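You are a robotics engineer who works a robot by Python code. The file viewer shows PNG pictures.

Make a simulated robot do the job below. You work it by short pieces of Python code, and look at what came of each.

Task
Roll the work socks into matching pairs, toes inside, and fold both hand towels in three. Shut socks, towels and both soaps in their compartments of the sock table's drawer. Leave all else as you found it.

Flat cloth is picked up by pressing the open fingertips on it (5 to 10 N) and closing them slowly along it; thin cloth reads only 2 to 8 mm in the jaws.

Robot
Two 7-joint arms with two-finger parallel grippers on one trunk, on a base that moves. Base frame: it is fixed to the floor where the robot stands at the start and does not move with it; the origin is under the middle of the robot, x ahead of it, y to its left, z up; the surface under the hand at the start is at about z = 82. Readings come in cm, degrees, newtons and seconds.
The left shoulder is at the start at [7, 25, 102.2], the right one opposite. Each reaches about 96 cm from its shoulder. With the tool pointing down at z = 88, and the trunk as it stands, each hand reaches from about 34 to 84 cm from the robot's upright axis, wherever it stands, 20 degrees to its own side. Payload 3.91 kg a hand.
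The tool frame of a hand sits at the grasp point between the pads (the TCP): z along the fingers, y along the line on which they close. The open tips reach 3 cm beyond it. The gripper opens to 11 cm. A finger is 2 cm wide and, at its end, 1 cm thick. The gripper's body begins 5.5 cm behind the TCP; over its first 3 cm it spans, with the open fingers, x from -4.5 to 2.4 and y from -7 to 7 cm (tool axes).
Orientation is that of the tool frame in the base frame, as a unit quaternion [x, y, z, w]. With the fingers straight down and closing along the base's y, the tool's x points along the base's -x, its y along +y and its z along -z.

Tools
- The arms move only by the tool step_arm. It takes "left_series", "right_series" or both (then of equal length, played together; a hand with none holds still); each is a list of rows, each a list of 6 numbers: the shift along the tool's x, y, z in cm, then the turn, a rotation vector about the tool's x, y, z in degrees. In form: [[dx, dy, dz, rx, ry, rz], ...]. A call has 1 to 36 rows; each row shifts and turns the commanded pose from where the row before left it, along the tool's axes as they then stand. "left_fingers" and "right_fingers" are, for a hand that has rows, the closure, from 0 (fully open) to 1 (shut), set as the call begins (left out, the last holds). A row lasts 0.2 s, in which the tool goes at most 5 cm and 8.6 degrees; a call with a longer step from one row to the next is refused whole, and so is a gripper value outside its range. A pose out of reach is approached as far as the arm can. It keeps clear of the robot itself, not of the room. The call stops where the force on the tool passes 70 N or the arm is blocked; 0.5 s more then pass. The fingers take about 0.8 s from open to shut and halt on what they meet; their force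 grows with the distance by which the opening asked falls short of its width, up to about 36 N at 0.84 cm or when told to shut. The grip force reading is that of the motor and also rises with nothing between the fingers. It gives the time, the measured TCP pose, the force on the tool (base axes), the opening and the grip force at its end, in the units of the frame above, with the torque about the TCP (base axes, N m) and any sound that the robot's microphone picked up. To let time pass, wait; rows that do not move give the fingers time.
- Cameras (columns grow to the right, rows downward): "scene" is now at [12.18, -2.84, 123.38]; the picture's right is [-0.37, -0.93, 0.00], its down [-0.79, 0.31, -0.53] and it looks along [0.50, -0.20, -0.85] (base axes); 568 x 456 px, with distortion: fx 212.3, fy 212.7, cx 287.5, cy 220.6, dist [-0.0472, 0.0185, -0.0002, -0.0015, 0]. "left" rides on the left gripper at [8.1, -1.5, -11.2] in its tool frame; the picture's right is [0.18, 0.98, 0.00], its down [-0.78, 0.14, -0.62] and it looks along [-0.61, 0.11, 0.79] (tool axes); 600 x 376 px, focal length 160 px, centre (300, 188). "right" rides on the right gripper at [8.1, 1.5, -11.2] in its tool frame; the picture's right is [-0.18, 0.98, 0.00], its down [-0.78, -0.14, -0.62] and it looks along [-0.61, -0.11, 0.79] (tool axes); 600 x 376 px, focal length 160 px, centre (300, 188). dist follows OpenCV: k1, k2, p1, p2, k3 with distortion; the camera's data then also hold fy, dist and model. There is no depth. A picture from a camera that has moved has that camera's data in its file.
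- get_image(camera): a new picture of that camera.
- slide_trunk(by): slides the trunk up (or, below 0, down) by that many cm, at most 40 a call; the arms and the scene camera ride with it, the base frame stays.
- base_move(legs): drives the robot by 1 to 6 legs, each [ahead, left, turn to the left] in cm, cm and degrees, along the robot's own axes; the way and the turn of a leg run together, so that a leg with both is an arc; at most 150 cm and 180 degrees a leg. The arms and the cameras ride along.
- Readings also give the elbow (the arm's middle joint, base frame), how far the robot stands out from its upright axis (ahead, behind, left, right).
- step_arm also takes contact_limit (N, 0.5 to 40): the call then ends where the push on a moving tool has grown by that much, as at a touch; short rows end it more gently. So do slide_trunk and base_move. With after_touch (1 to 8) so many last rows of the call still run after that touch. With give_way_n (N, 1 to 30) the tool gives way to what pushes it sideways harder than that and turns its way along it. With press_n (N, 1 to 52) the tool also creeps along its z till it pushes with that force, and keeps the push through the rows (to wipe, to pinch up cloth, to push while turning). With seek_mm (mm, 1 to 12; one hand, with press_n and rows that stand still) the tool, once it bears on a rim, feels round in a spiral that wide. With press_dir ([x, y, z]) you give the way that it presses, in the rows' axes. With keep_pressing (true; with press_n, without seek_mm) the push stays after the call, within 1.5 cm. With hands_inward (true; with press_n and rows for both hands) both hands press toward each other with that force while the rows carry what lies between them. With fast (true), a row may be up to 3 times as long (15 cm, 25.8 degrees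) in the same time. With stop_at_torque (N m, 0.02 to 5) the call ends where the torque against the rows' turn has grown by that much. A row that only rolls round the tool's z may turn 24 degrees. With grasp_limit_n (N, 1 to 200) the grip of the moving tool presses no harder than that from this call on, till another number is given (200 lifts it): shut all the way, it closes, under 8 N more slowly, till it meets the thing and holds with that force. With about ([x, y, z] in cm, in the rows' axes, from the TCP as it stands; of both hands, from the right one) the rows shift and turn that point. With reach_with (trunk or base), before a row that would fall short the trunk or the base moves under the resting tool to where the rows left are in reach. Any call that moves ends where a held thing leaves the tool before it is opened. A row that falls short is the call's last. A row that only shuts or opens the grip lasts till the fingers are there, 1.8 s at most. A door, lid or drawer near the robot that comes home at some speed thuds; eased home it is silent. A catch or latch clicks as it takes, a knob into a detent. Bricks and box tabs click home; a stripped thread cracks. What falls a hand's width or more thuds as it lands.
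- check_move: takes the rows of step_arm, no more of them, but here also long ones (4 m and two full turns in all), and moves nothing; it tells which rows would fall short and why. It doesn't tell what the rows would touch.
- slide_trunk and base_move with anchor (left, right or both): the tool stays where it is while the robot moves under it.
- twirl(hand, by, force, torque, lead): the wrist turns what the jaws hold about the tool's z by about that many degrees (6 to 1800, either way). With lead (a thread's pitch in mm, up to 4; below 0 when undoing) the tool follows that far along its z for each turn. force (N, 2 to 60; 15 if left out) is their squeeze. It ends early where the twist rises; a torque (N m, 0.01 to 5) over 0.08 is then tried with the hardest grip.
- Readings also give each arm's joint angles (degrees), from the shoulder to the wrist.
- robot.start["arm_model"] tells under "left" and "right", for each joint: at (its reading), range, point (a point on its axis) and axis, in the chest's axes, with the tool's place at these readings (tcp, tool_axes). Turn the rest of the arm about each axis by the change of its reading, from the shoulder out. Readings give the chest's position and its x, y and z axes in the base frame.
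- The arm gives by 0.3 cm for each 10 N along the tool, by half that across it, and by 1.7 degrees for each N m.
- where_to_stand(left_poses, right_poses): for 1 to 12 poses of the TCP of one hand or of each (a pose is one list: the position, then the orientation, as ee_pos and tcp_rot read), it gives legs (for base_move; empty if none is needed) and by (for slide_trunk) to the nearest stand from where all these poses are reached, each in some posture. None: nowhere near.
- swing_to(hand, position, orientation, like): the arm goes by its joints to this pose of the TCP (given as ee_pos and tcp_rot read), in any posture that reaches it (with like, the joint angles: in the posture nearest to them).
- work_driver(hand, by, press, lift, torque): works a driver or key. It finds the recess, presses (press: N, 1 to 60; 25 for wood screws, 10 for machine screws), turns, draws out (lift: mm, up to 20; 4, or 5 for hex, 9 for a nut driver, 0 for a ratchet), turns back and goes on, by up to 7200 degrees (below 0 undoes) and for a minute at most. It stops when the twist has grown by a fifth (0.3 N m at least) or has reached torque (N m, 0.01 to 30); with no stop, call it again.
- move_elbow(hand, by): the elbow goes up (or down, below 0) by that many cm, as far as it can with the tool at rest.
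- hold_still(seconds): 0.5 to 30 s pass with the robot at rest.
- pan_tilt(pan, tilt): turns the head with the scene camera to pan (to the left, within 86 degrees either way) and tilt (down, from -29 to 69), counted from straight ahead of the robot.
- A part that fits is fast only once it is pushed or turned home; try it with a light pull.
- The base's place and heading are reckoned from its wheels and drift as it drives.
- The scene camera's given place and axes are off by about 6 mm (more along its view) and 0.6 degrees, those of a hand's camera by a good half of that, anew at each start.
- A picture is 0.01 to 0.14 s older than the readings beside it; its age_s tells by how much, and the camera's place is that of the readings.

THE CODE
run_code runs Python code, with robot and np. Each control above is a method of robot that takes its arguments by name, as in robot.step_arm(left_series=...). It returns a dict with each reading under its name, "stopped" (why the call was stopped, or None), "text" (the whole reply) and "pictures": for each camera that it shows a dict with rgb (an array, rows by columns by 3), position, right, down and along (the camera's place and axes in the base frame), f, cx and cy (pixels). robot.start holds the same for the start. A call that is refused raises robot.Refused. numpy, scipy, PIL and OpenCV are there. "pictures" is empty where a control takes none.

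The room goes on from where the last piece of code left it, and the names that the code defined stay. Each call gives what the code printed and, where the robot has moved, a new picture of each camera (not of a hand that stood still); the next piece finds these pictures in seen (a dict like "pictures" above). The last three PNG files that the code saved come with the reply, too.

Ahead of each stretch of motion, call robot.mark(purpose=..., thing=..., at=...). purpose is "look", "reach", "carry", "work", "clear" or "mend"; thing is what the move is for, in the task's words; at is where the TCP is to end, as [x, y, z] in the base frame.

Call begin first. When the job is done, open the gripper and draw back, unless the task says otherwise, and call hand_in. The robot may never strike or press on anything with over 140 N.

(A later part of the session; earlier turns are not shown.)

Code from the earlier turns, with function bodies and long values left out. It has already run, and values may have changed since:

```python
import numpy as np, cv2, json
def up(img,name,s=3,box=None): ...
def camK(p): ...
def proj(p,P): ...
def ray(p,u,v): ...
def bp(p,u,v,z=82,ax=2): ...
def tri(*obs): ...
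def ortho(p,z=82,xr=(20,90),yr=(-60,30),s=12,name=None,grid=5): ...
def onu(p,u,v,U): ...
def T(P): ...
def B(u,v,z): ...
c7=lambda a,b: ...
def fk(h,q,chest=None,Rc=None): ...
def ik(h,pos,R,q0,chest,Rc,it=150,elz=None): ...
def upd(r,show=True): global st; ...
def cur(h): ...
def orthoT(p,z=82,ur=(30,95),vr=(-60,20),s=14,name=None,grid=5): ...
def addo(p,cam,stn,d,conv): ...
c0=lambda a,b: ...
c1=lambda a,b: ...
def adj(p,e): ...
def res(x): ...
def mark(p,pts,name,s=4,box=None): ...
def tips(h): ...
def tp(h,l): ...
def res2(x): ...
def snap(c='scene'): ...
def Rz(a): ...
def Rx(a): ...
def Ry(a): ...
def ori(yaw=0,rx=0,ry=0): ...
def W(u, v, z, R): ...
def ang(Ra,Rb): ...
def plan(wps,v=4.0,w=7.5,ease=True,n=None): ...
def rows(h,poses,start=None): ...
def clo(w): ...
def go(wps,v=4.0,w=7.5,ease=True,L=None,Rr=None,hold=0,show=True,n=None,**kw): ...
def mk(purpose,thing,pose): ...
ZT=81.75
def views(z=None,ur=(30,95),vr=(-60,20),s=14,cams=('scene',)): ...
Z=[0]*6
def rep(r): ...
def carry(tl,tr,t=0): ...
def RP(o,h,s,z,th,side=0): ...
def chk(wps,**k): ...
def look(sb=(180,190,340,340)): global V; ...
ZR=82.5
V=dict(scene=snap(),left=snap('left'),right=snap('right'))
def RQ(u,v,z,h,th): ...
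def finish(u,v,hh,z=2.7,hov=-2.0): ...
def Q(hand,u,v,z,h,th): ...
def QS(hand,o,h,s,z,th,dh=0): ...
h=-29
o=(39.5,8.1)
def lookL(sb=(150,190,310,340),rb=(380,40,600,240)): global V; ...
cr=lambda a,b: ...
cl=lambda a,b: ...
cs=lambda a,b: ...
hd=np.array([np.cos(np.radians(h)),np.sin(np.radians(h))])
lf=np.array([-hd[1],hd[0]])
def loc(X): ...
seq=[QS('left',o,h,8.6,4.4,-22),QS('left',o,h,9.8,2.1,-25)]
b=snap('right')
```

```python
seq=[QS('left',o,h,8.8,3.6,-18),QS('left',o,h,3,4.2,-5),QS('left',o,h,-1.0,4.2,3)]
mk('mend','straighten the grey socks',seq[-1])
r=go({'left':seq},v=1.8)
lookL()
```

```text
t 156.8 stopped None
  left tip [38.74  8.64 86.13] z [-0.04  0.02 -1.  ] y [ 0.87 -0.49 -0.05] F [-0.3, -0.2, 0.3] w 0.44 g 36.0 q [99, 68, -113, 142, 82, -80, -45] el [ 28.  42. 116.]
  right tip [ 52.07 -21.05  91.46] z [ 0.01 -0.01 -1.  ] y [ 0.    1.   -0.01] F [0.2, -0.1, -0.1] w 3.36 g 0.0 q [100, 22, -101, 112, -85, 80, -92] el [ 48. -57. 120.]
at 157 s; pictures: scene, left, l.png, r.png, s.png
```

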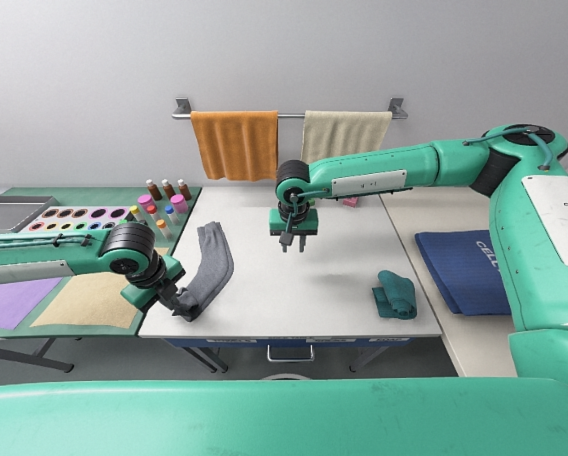

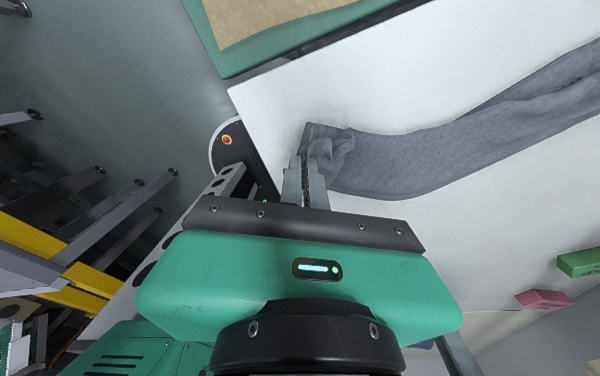

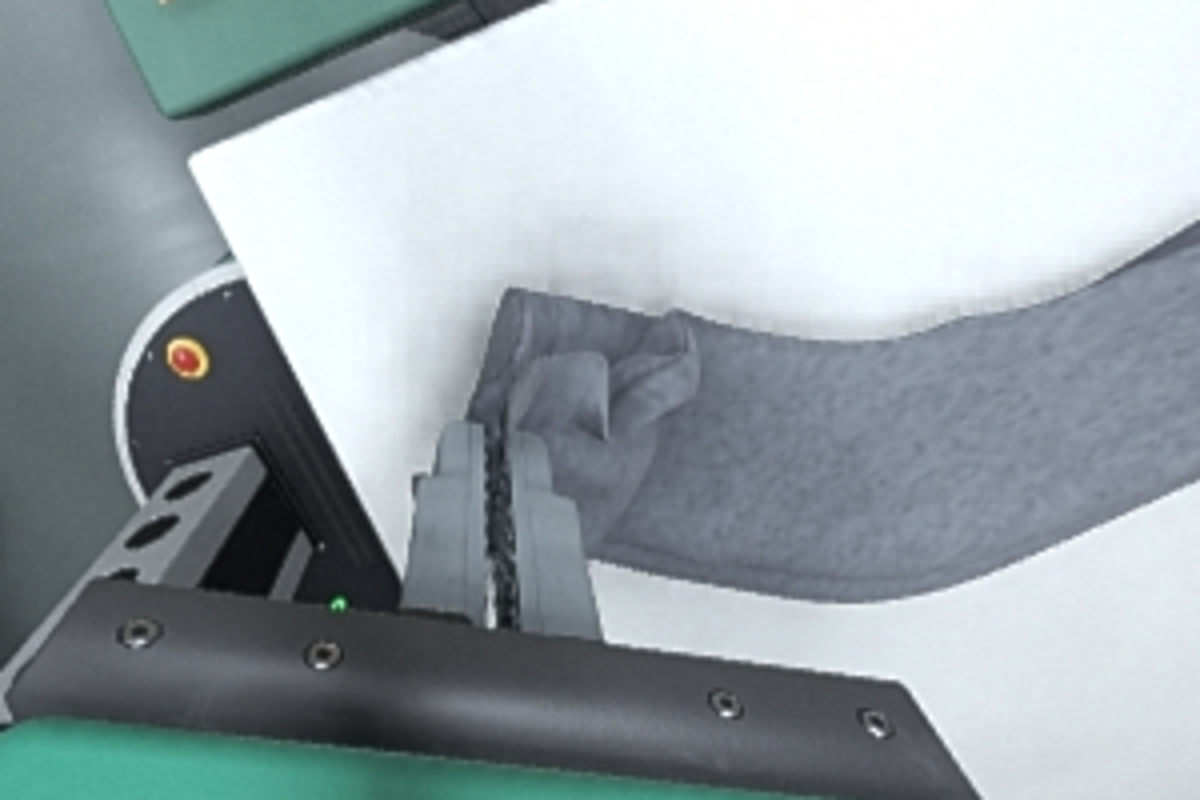

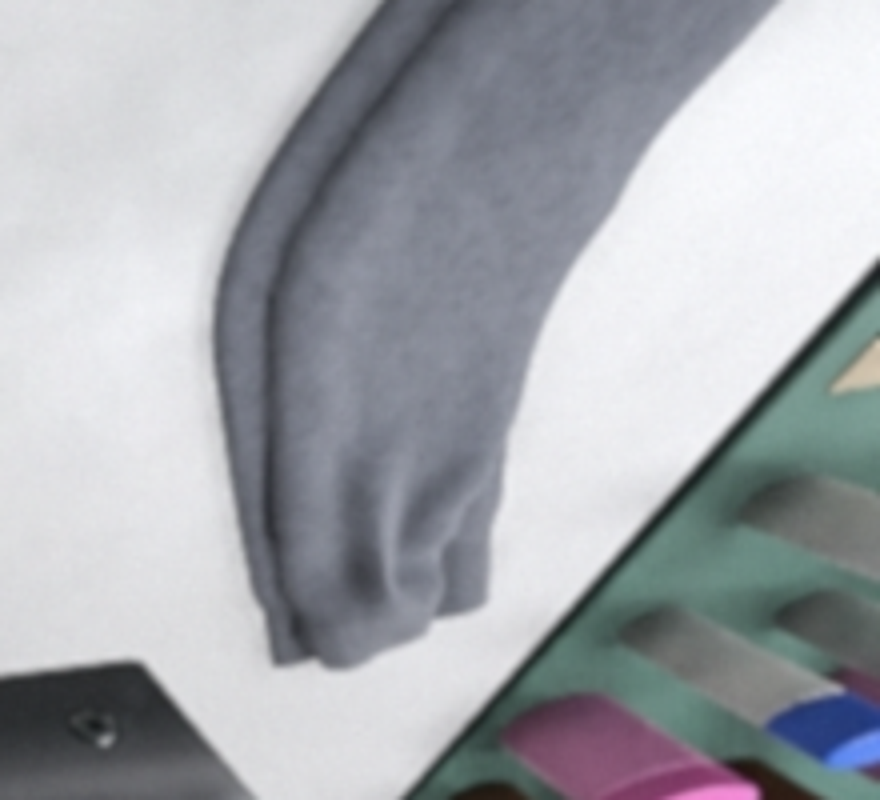

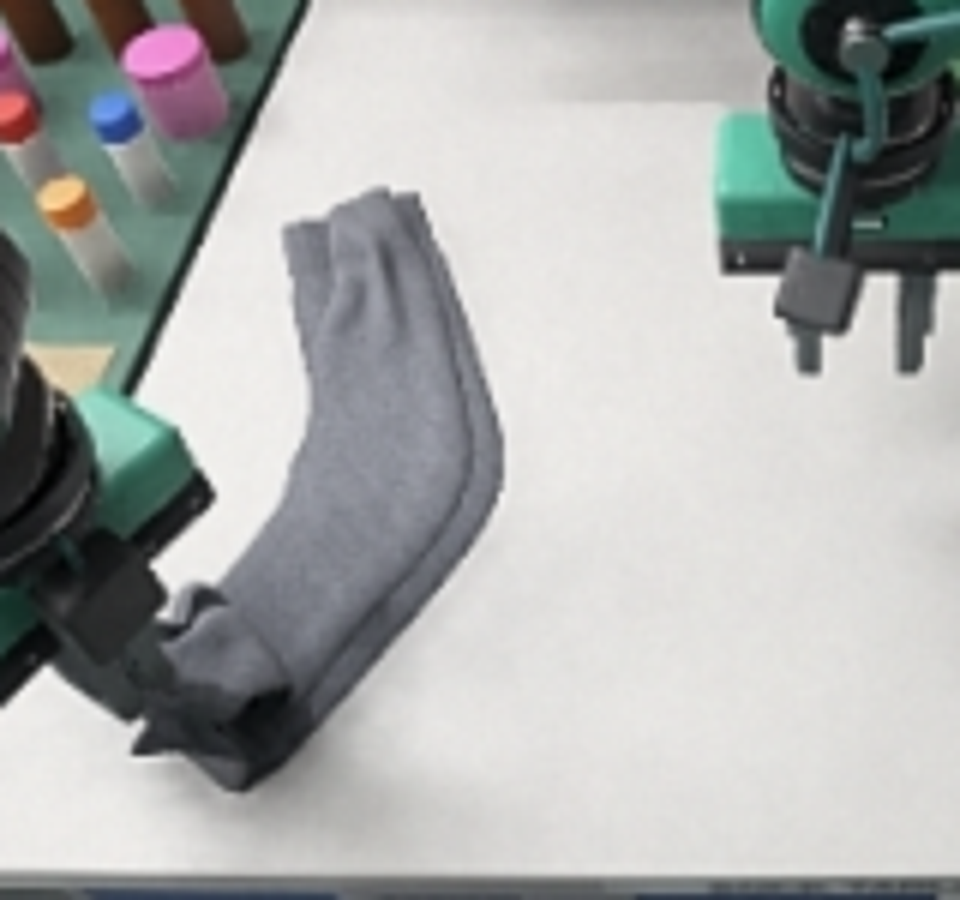

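```python
up(V['left']['rgb'],'l.png',11,(275,105,375,200)); up(V['scene']['rgb'],'s.png',16,(160,275,220,330))
```

```text
at 157 s; pictures: l.png, s.png
```

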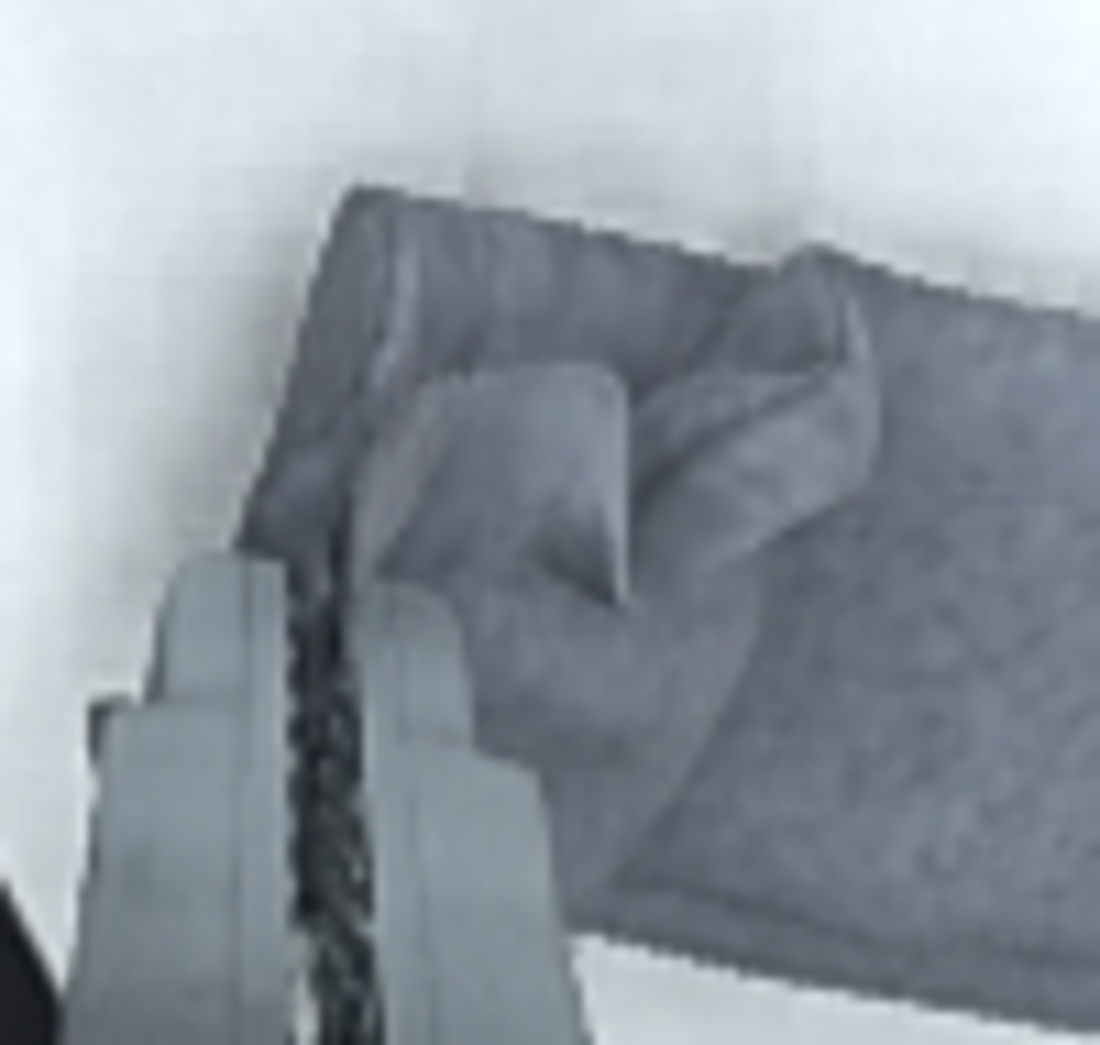

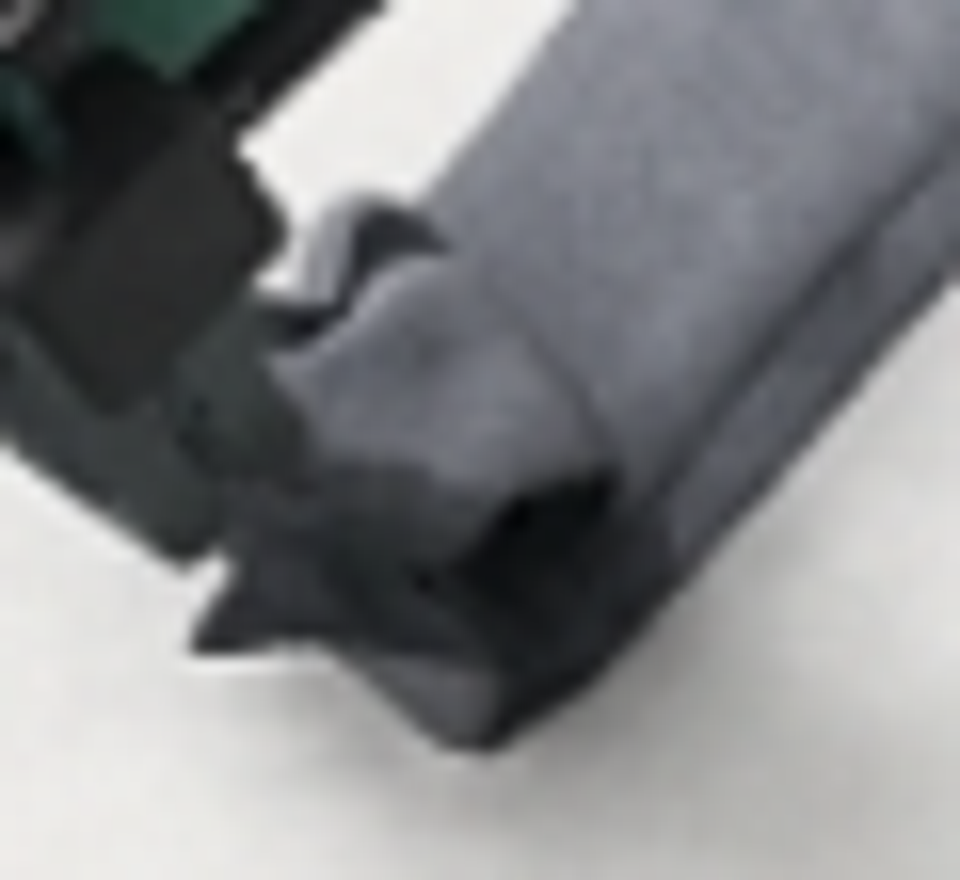

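```python
orthoT(V['scene'],ZT+0.6,(32,80),(-12,17),20,'o.png');
seq=[W(57,-8,ZR+7,ori(15)),W(59,3.5,ZR+2.5,ori(20)),W(59,3.5,ZR+0.5,ori(20))]
chk({'right':seq});
```

```text
9 rows: every row is in reach
at 157 s; pictures: scene, o.png
```

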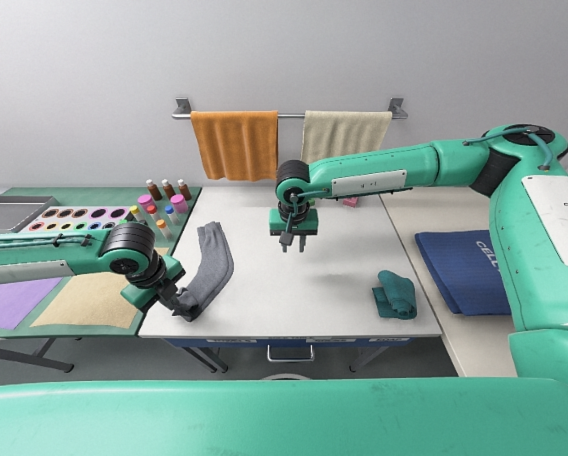

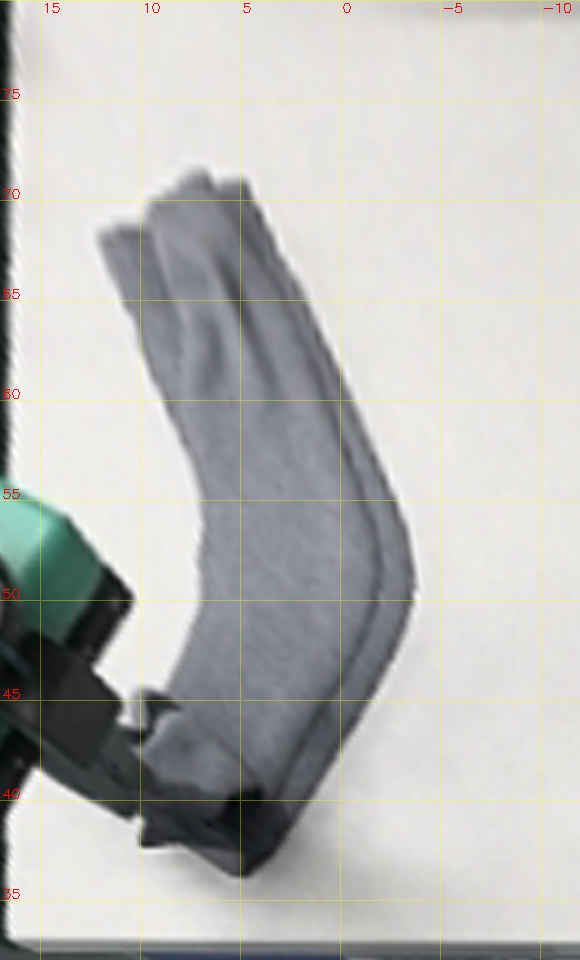

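```python
seq=[W(56,-7,ZR+6,ori(14)),W(57,2.6,ZR+2.5,ori(20)),W(57,2.6,ZR+0.8,ori(20))]
mk('mend','hold the grey socks down',seq[-1])
r=go({'right':seq},v=3,show=False)
r=upd(robot.step_arm(right_series=[Z]*3,press_n=5,keep_pressing=True))
p=Q('left',38.2,8.8,12.5,h,3)
c=chk({'left':[p]})
mk('mend','straighten the grey socks',p)
r=go({'left':[p]},v=1.0,contact_limit=2.5)
lookL()
```

```text
t 160.6 stopped None
  left tip [38.71  8.64 86.15] z [-0.04  0.02 -1.  ] y [ 0.87 -0.49 -0.05] F [-0.6, -0.4, 0.1] w 0.44 g 36.0 q [99, 68, -113, 142, 82, -80, -45] el [ 28.  42. 116.]
  right tip [56.96  2.66 82.91] z [-0.01  0.01 -1.  ] y [-0.34  0.94  0.01] F [0.2, 0.6, 2.6] w 3.36 g 0.0 q [88, -13, -102, 69, -87, 78, -118] el [ 50. -33. 113.]
3 rows: every row is in reach
t 164.5 stopped None
  left tip [38.13  8.79 94.42] z [-0.04  0.03 -1.  ] y [ 0.87 -0.48 -0.05] F [0.0, -0.1, -0.2] w 0.44 g 35.5 q [109, 69, -106, 144, 97, -88, -46] el [ 26.  43. 119.]
  right tip [56.96  2.67 82.87] z [-0.01  0.01 -1.  ] y [-0.34  0.94  0.01] F [0.4, 0.1, 4.7] w 3.36 g 0.1 q [88, -13, -103, 69, -87, 78, -118] el [ 50. -33. 113.]
at 165 s; pictures: scene, right, left, l.png, r.png, s.png
```

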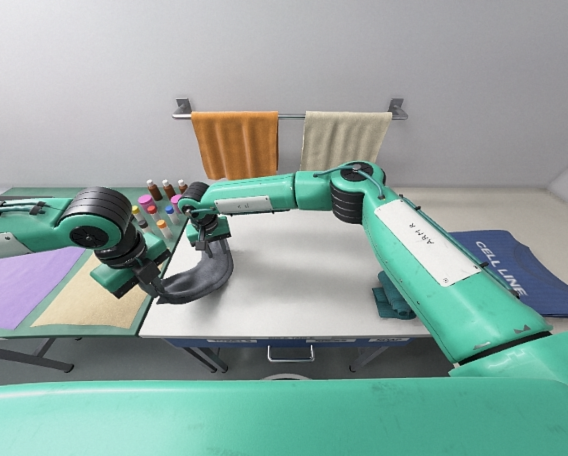

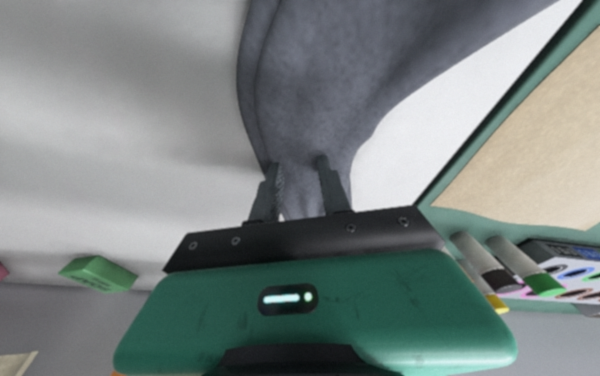

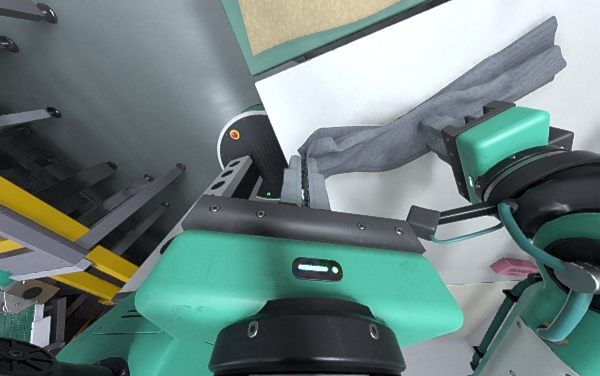

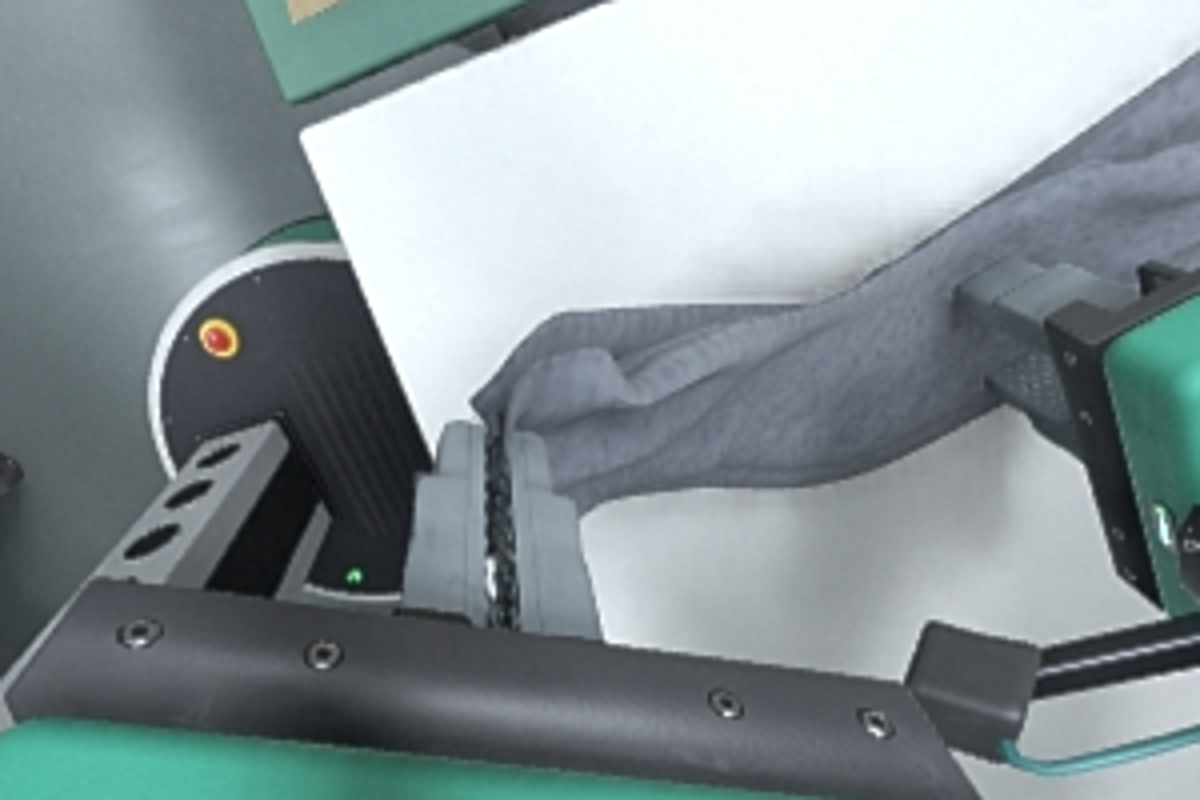

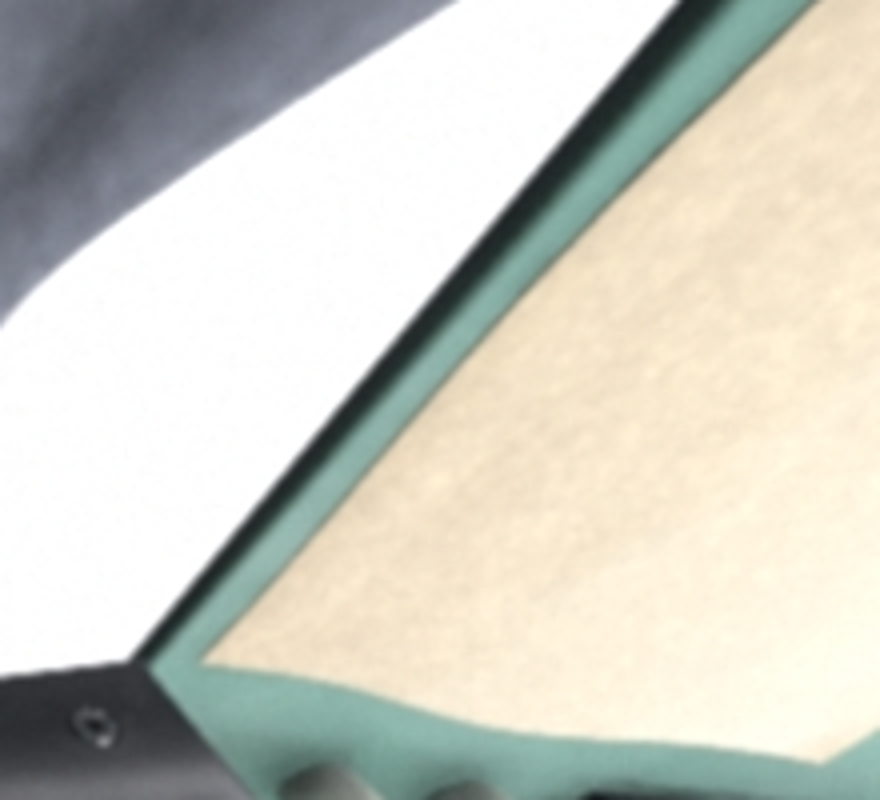

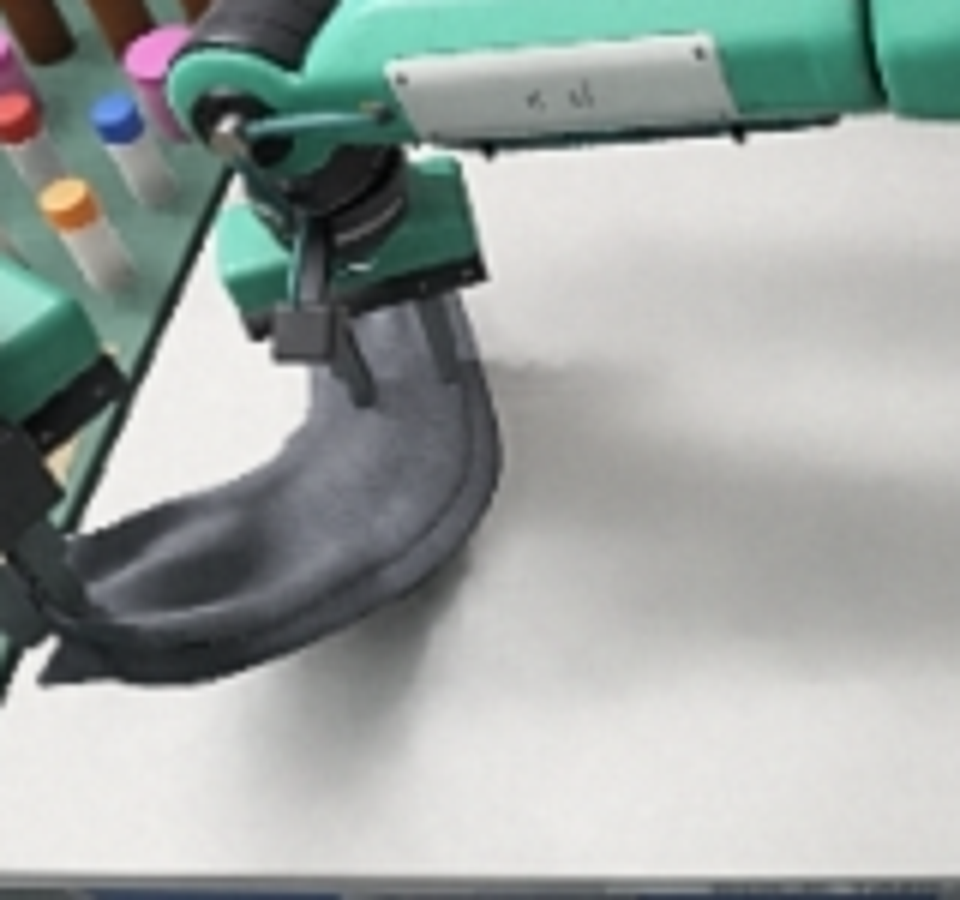

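```python
o=(39.4,7.4);h=-26
obs=W(45,-21,ZR+9,ori(10))
seq=[QS('left',o,h,-2.3,10,4),QS('left',o,h,-3.0,6.8,12),QS('left',o,h,-1.6,5.2,28)]
mk('work','roll the grey socks',seq[-1])
r=go({'left':seq,'right':[W(57,1.5,ZR+5,ori(20)),W(52,-12,ZR+9,ori(14)),obs]},v=3,show=False)
seq=[QS('left',o,h,1.8,4.6,44),QS('left',o,h,4.6,3.1,54)]
r=go({'left':seq},v=1.3,w=6)
lookL(sb=(150,210,290,340),rb=(400,0,600,170))
```

```text
t 169.6 stopped None
  left tip [43.54  5.39 85.03] z [-0.72  0.36 -0.59] y [ 0.53 -0.26 -0.81] F [0.0, -0.3, 1.4] w 0.36 g 35.8 q [92, 35, -117, 103, 120, -107, -51] el [ 45.  28. 114.]
  right tip [ 44.97 -20.99  91.38] z [ 0.01 -0.   -1.  ] y [-0.17  0.99 -0.  ] F [0.2, 0.2, 0.0] w 3.36 g 0.1 q [100, 22, -100, 123, -86, 80, -91] el [ 48. -57. 120.]
at 170 s; pictures: scene, right, left, l.png, r.png, s.png
```

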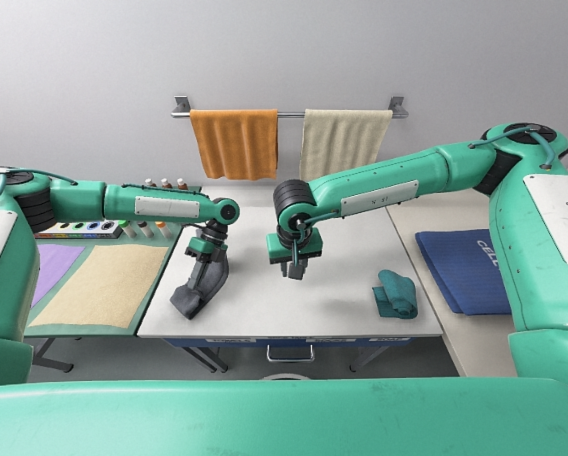

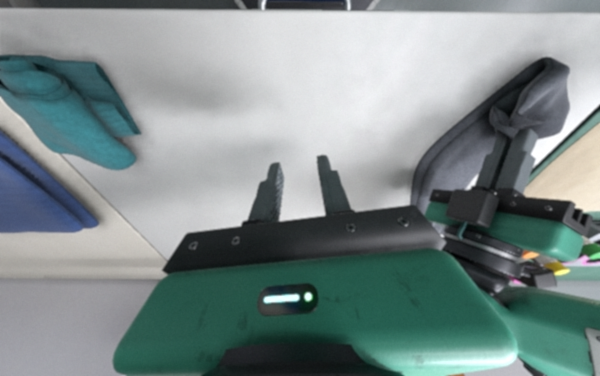

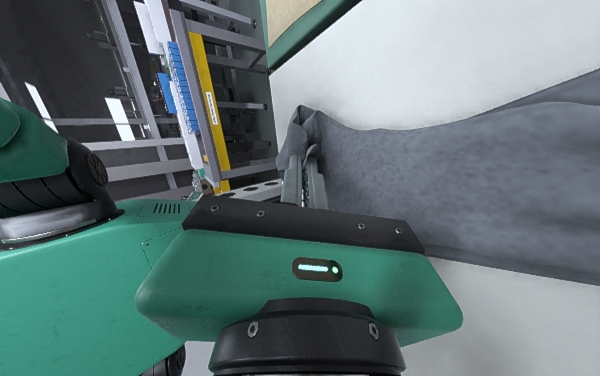

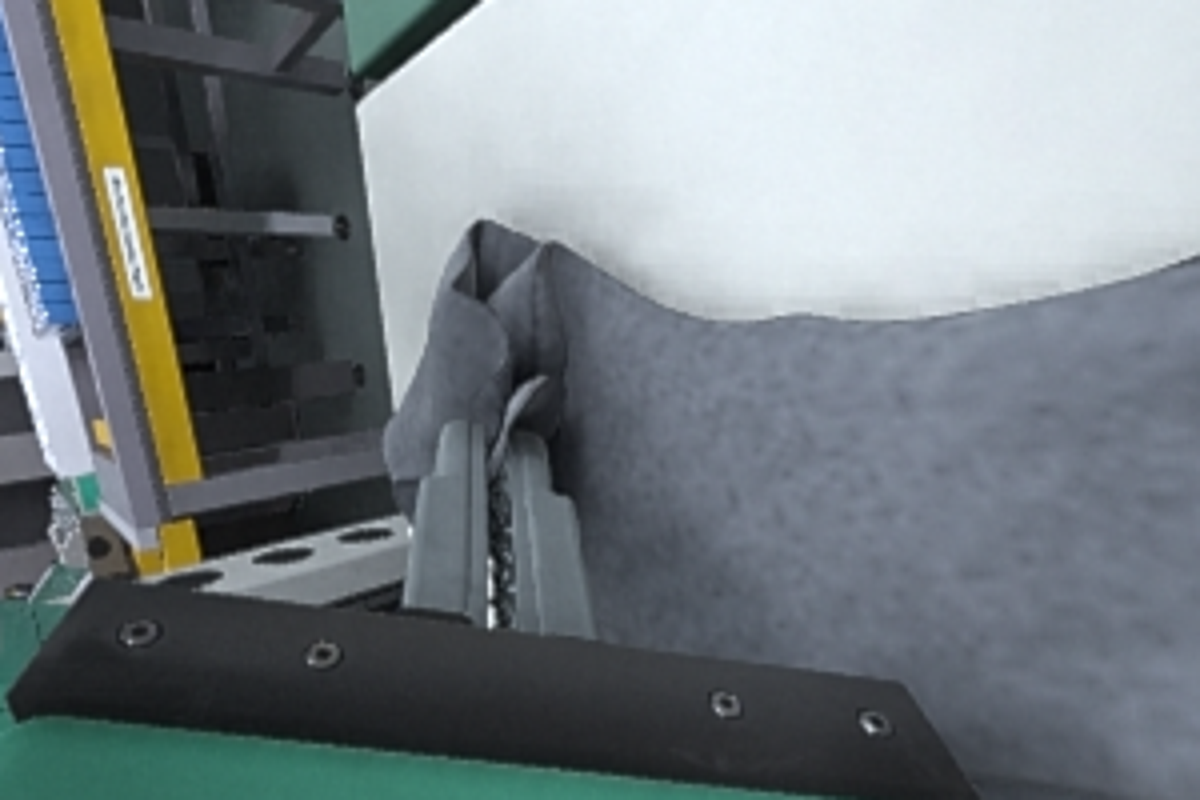

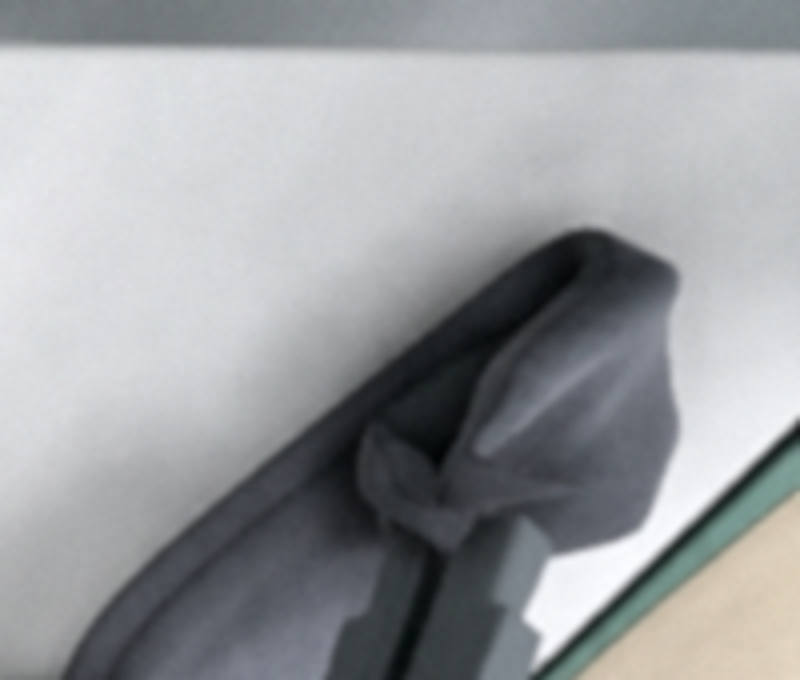

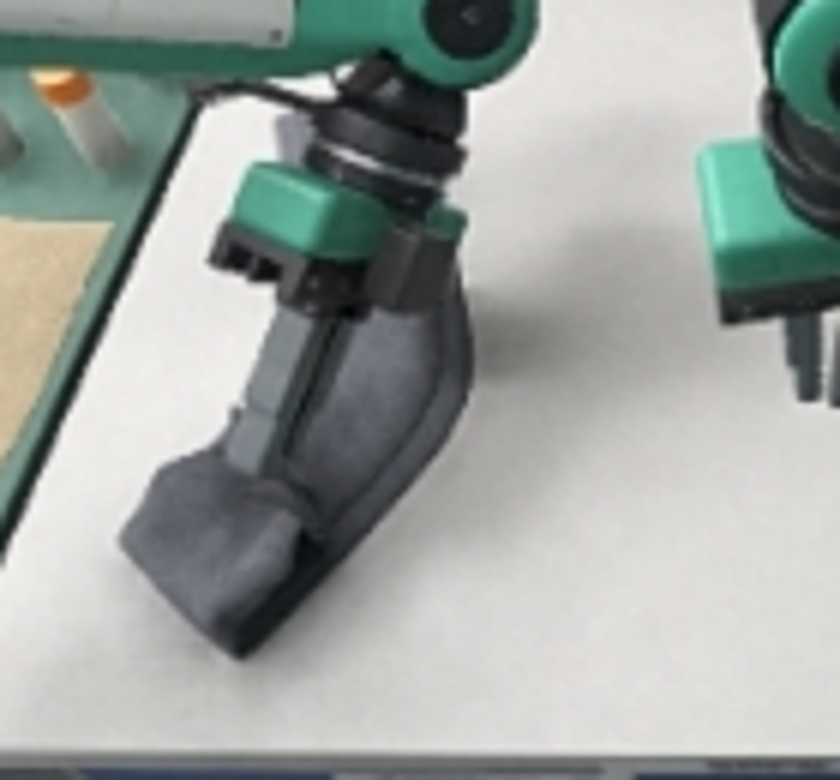

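```python
r=go({'left':[QS('left',o,h,4.0,2.3,51)]},v=1.2,show=False)
r=go({'left':[QS('left',o,h,4.3,2.7,50),QS('left',o,h,5.6,3.8,45),QS('left',o,h,6.5,4.8,40)]},v=1.4,L=1.6,ease=False,show=False)
seq=[QS('left',o,h,6,6.8,26),QS('left',o,h,3.5,7.2,10),QS('left',o,h,0.8,5.8,-3,-5)]
mk('reach','grey roll',seq[-1])
r=go({'left':seq},v=2.5,L=5.2)
lookL(sb=(150,210,290,340),rb=(400,0,600,170)); orthoT(V['left'],ZT+1.5,(31,57),(-6,16),30,'s.png');
```

```text
t 175.1 stopped None
  left tip [40.15  6.99 87.81] z [ 0.04 -0.03 -1.  ] y [ 0.86 -0.52  0.05] F [-0.3, -0.4, 0.1] w 5.17 g 0.1 q [100, 68, -110, 144, 82, -79, -45] el [ 28.  42. 116.]
  right tip [ 44.98 -20.96  91.38] z [ 0.01 -0.   -1.  ] y [-0.17  0.99 -0.  ] F [0.2, 0.3, 0.5] w 3.36 g 0.0 q [100, 22, -100, 123, -86, 80, -91] el [ 48. -57. 120.]
at 175 s; pictures: scene, left, l.png, r.png, s.png
```

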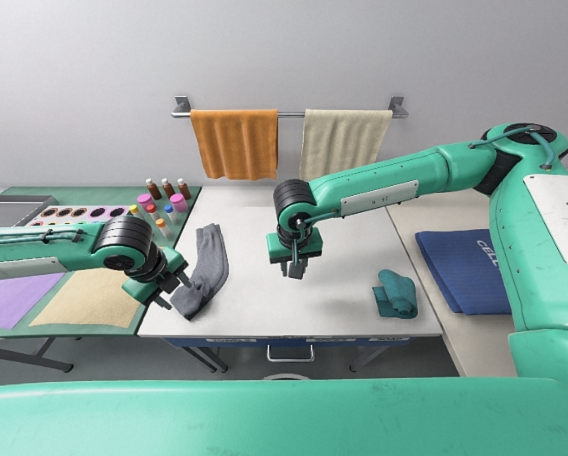

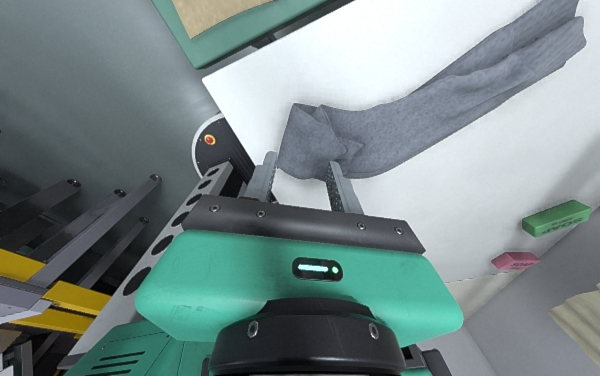

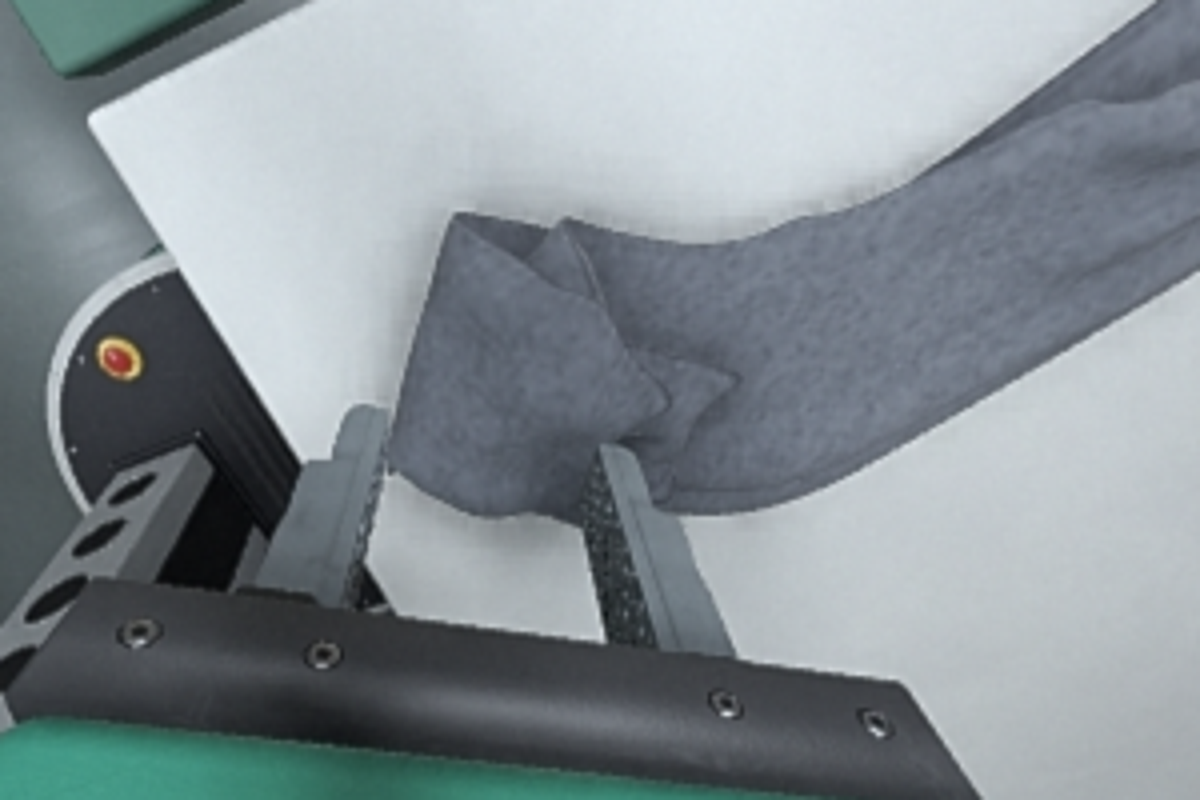

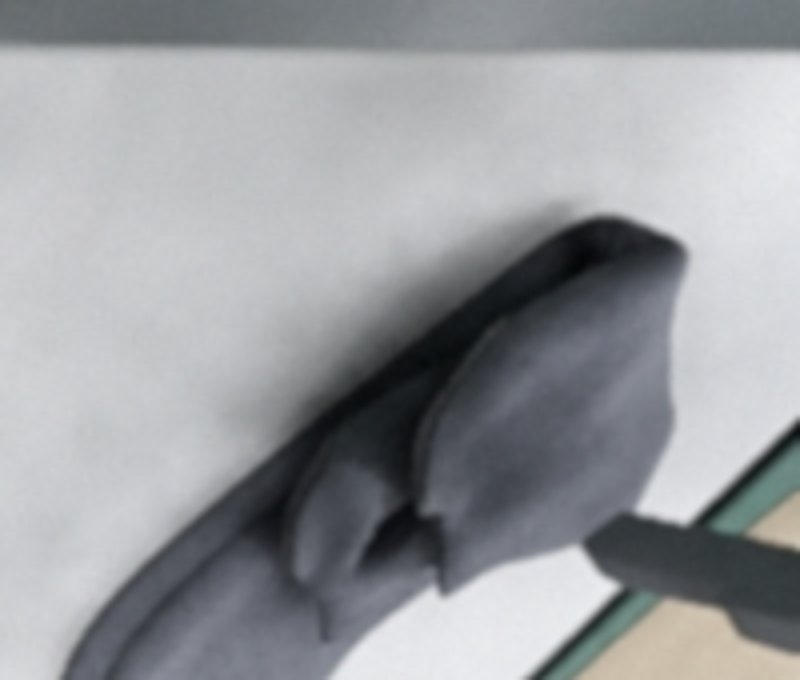

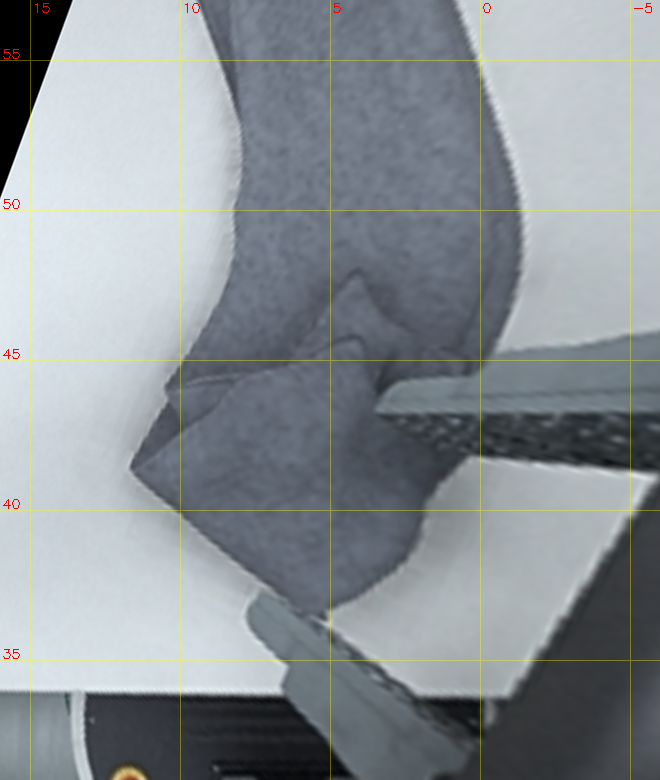

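```python
o=(38.9,8.3);h=-36
seq=[QS('left',o,h,2.2,3.4,-5),QS('left',o,h,2.2,0.6,-6)]
mk('reach','grey roll',seq[-1])
r=go({'left':seq},v=1.8,L=6.0)
mk('work','roll the grey socks',seq[-1])
r=upd(robot.step_arm(left_series=[Z]*2,left_fingers=clo(3.9)),False)
r=upd(robot.step_arm(left_series=[Z]*2,left_fingers=clo(2.2)),False)
r=upd(robot.step_arm(left_series=[Z]*2,left_fingers=1,grasp_limit_n=15))
lookL(sb=(150,210,290,340),rb=(400,0,600,170))
```

```text
t 176.2 stopped None
  left tip [40.67  7.03 82.67] z [ 0.08 -0.07 -0.99] y [ 0.8  -0.59  0.11] F [-0.5, 0.0, 2.7] w 5.97 g 0.0 q [94, 68, -115, 142, 70, -71, -49] el [ 28.  42. 114.]
  right tip [ 44.96 -20.94  91.39] z [ 0.01 -0.   -1.  ] y [-0.17  0.99 -0.  ] F [0.3, 0.2, 0.1] w 3.36 g 0.0 q [100, 22, -100, 123, -86, 80, -91] el [ 48. -57. 120.]
t 179.9 stopped None
  left tip [40.77  7.03 82.83] z [ 0.09 -0.07 -0.99] y [ 0.8  -0.58  0.11] F [0.1, -1.1, 6.7] w 1.23 g 11.8 q [94, 68, -115, 142, 70, -71, -49] el [ 28.  43. 114.]
  right tip [ 44.97 -20.95  91.38] z [ 0.01 -0.   -1.  ] y [-0.17  0.99 -0.  ] F [0.3, 0.0, 0.1] w 3.36 g 0.1 q [100, 22, -100, 123, -86, 80, -91] el [ 48. -57. 120.]
at 180 s; pictures: scene, left, l.png, r.png, s.png
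```

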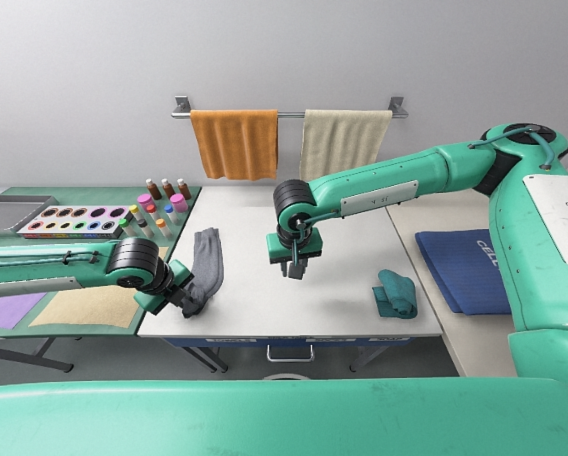

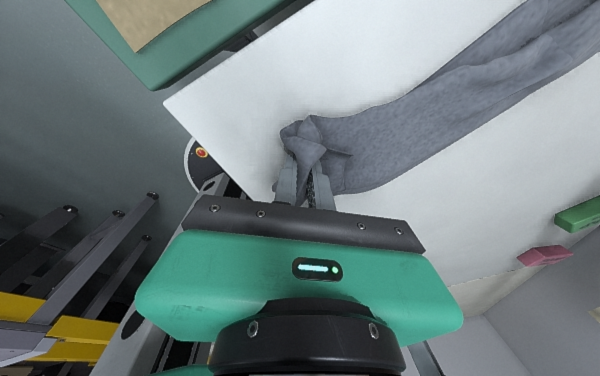

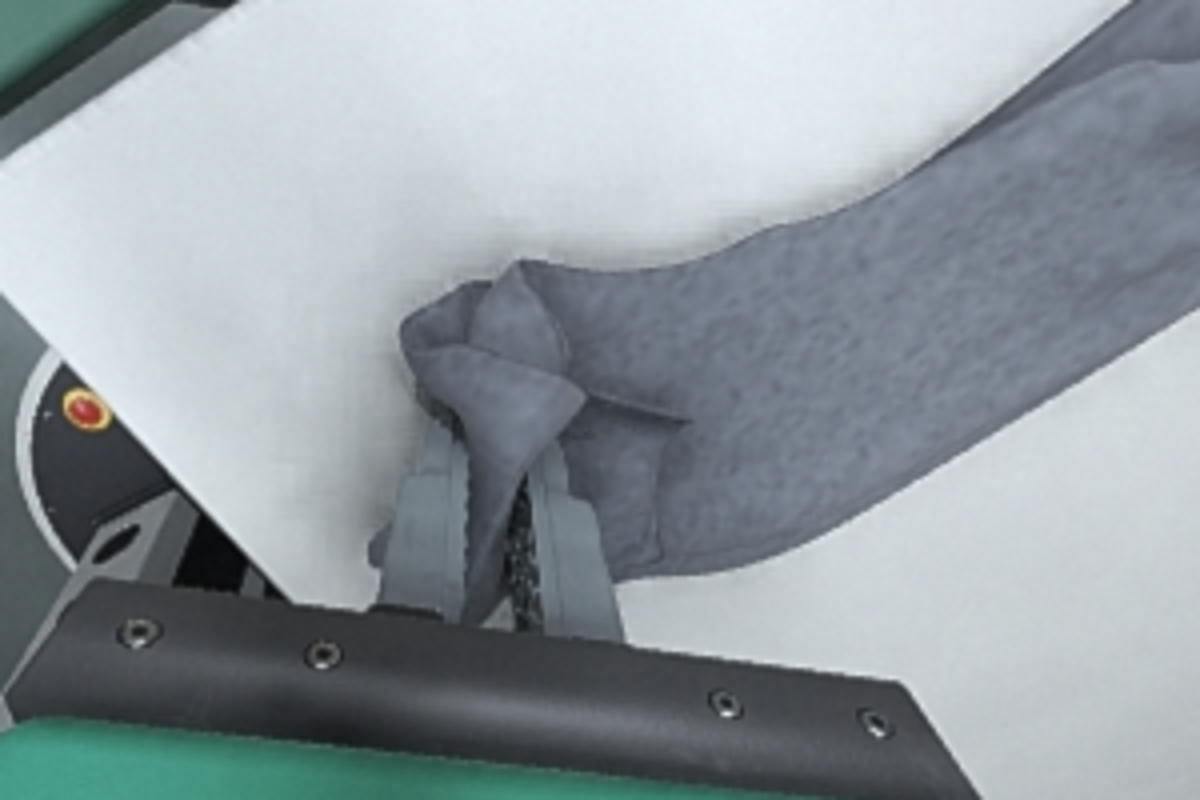

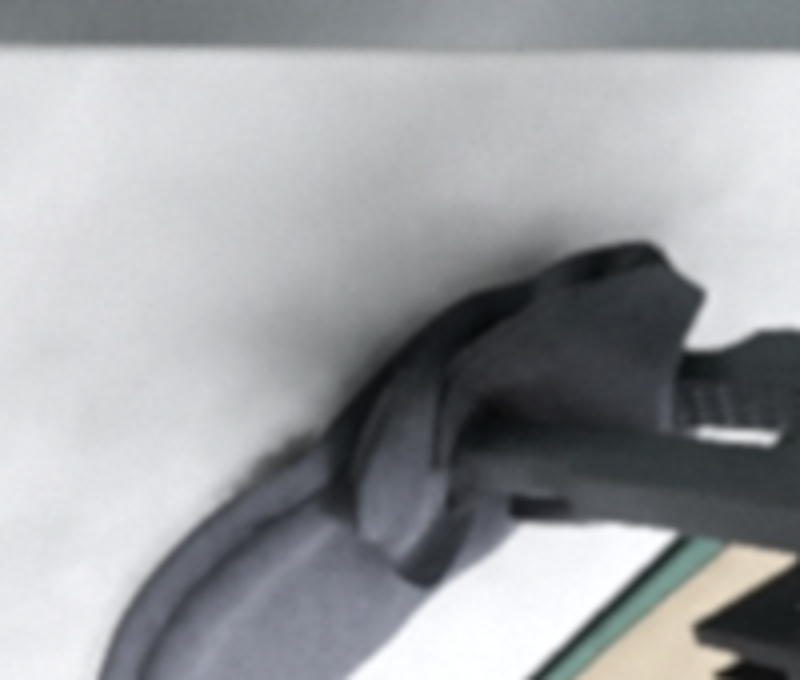

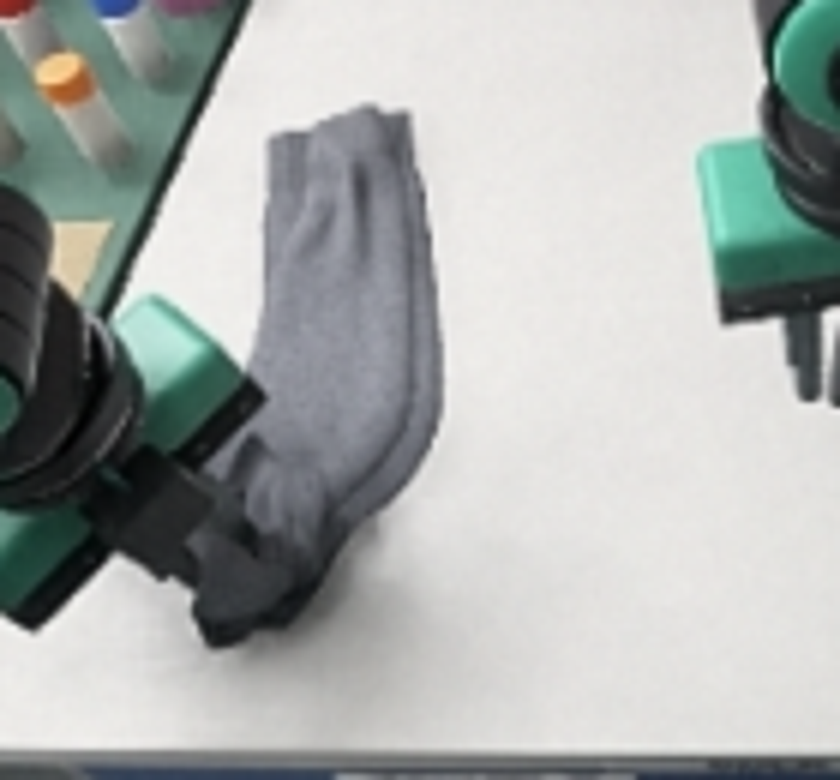

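```python
LQ=lambda *a:Q('left',*a)
seq=[LQ(40.8,7.0,3.0,-34,4),LQ(42.0,6.3,4.8,-27,26),LQ(44.8,5.5,4.3,-18,46),LQ(46.6,5.3,3.2,-14,54)]
mk('work','roll the grey socks',seq[-1])
r=go({'left':seq},v=1.5,w=7)
lookL(sb=(150,210,290,340),rb=(400,20,600,190))
```

```text
t 182.6 stopped None
  left tip [46.55  5.25 84.93] z [-0.79  0.2  -0.58] y [ 0.56 -0.14 -0.82] F [0.3, -0.1, 1.3] w 0.99 g 13.8 q [91, 36, -116, 95, 125, -106, -48] el [ 44.  28. 114.]
  right tip [ 44.99 -20.98  91.38] z [ 0.01 -0.   -1.  ] y [-0.17  0.99 -0.  ] F [0.3, 0.2, 0.0] w 3.36 g 0.0 q [100, 22, -100, 123, -86, 80, -91] el [ 48. -57. 120.]
at 183 s; pictures: scene, left, l.png, r.png, s.png
```

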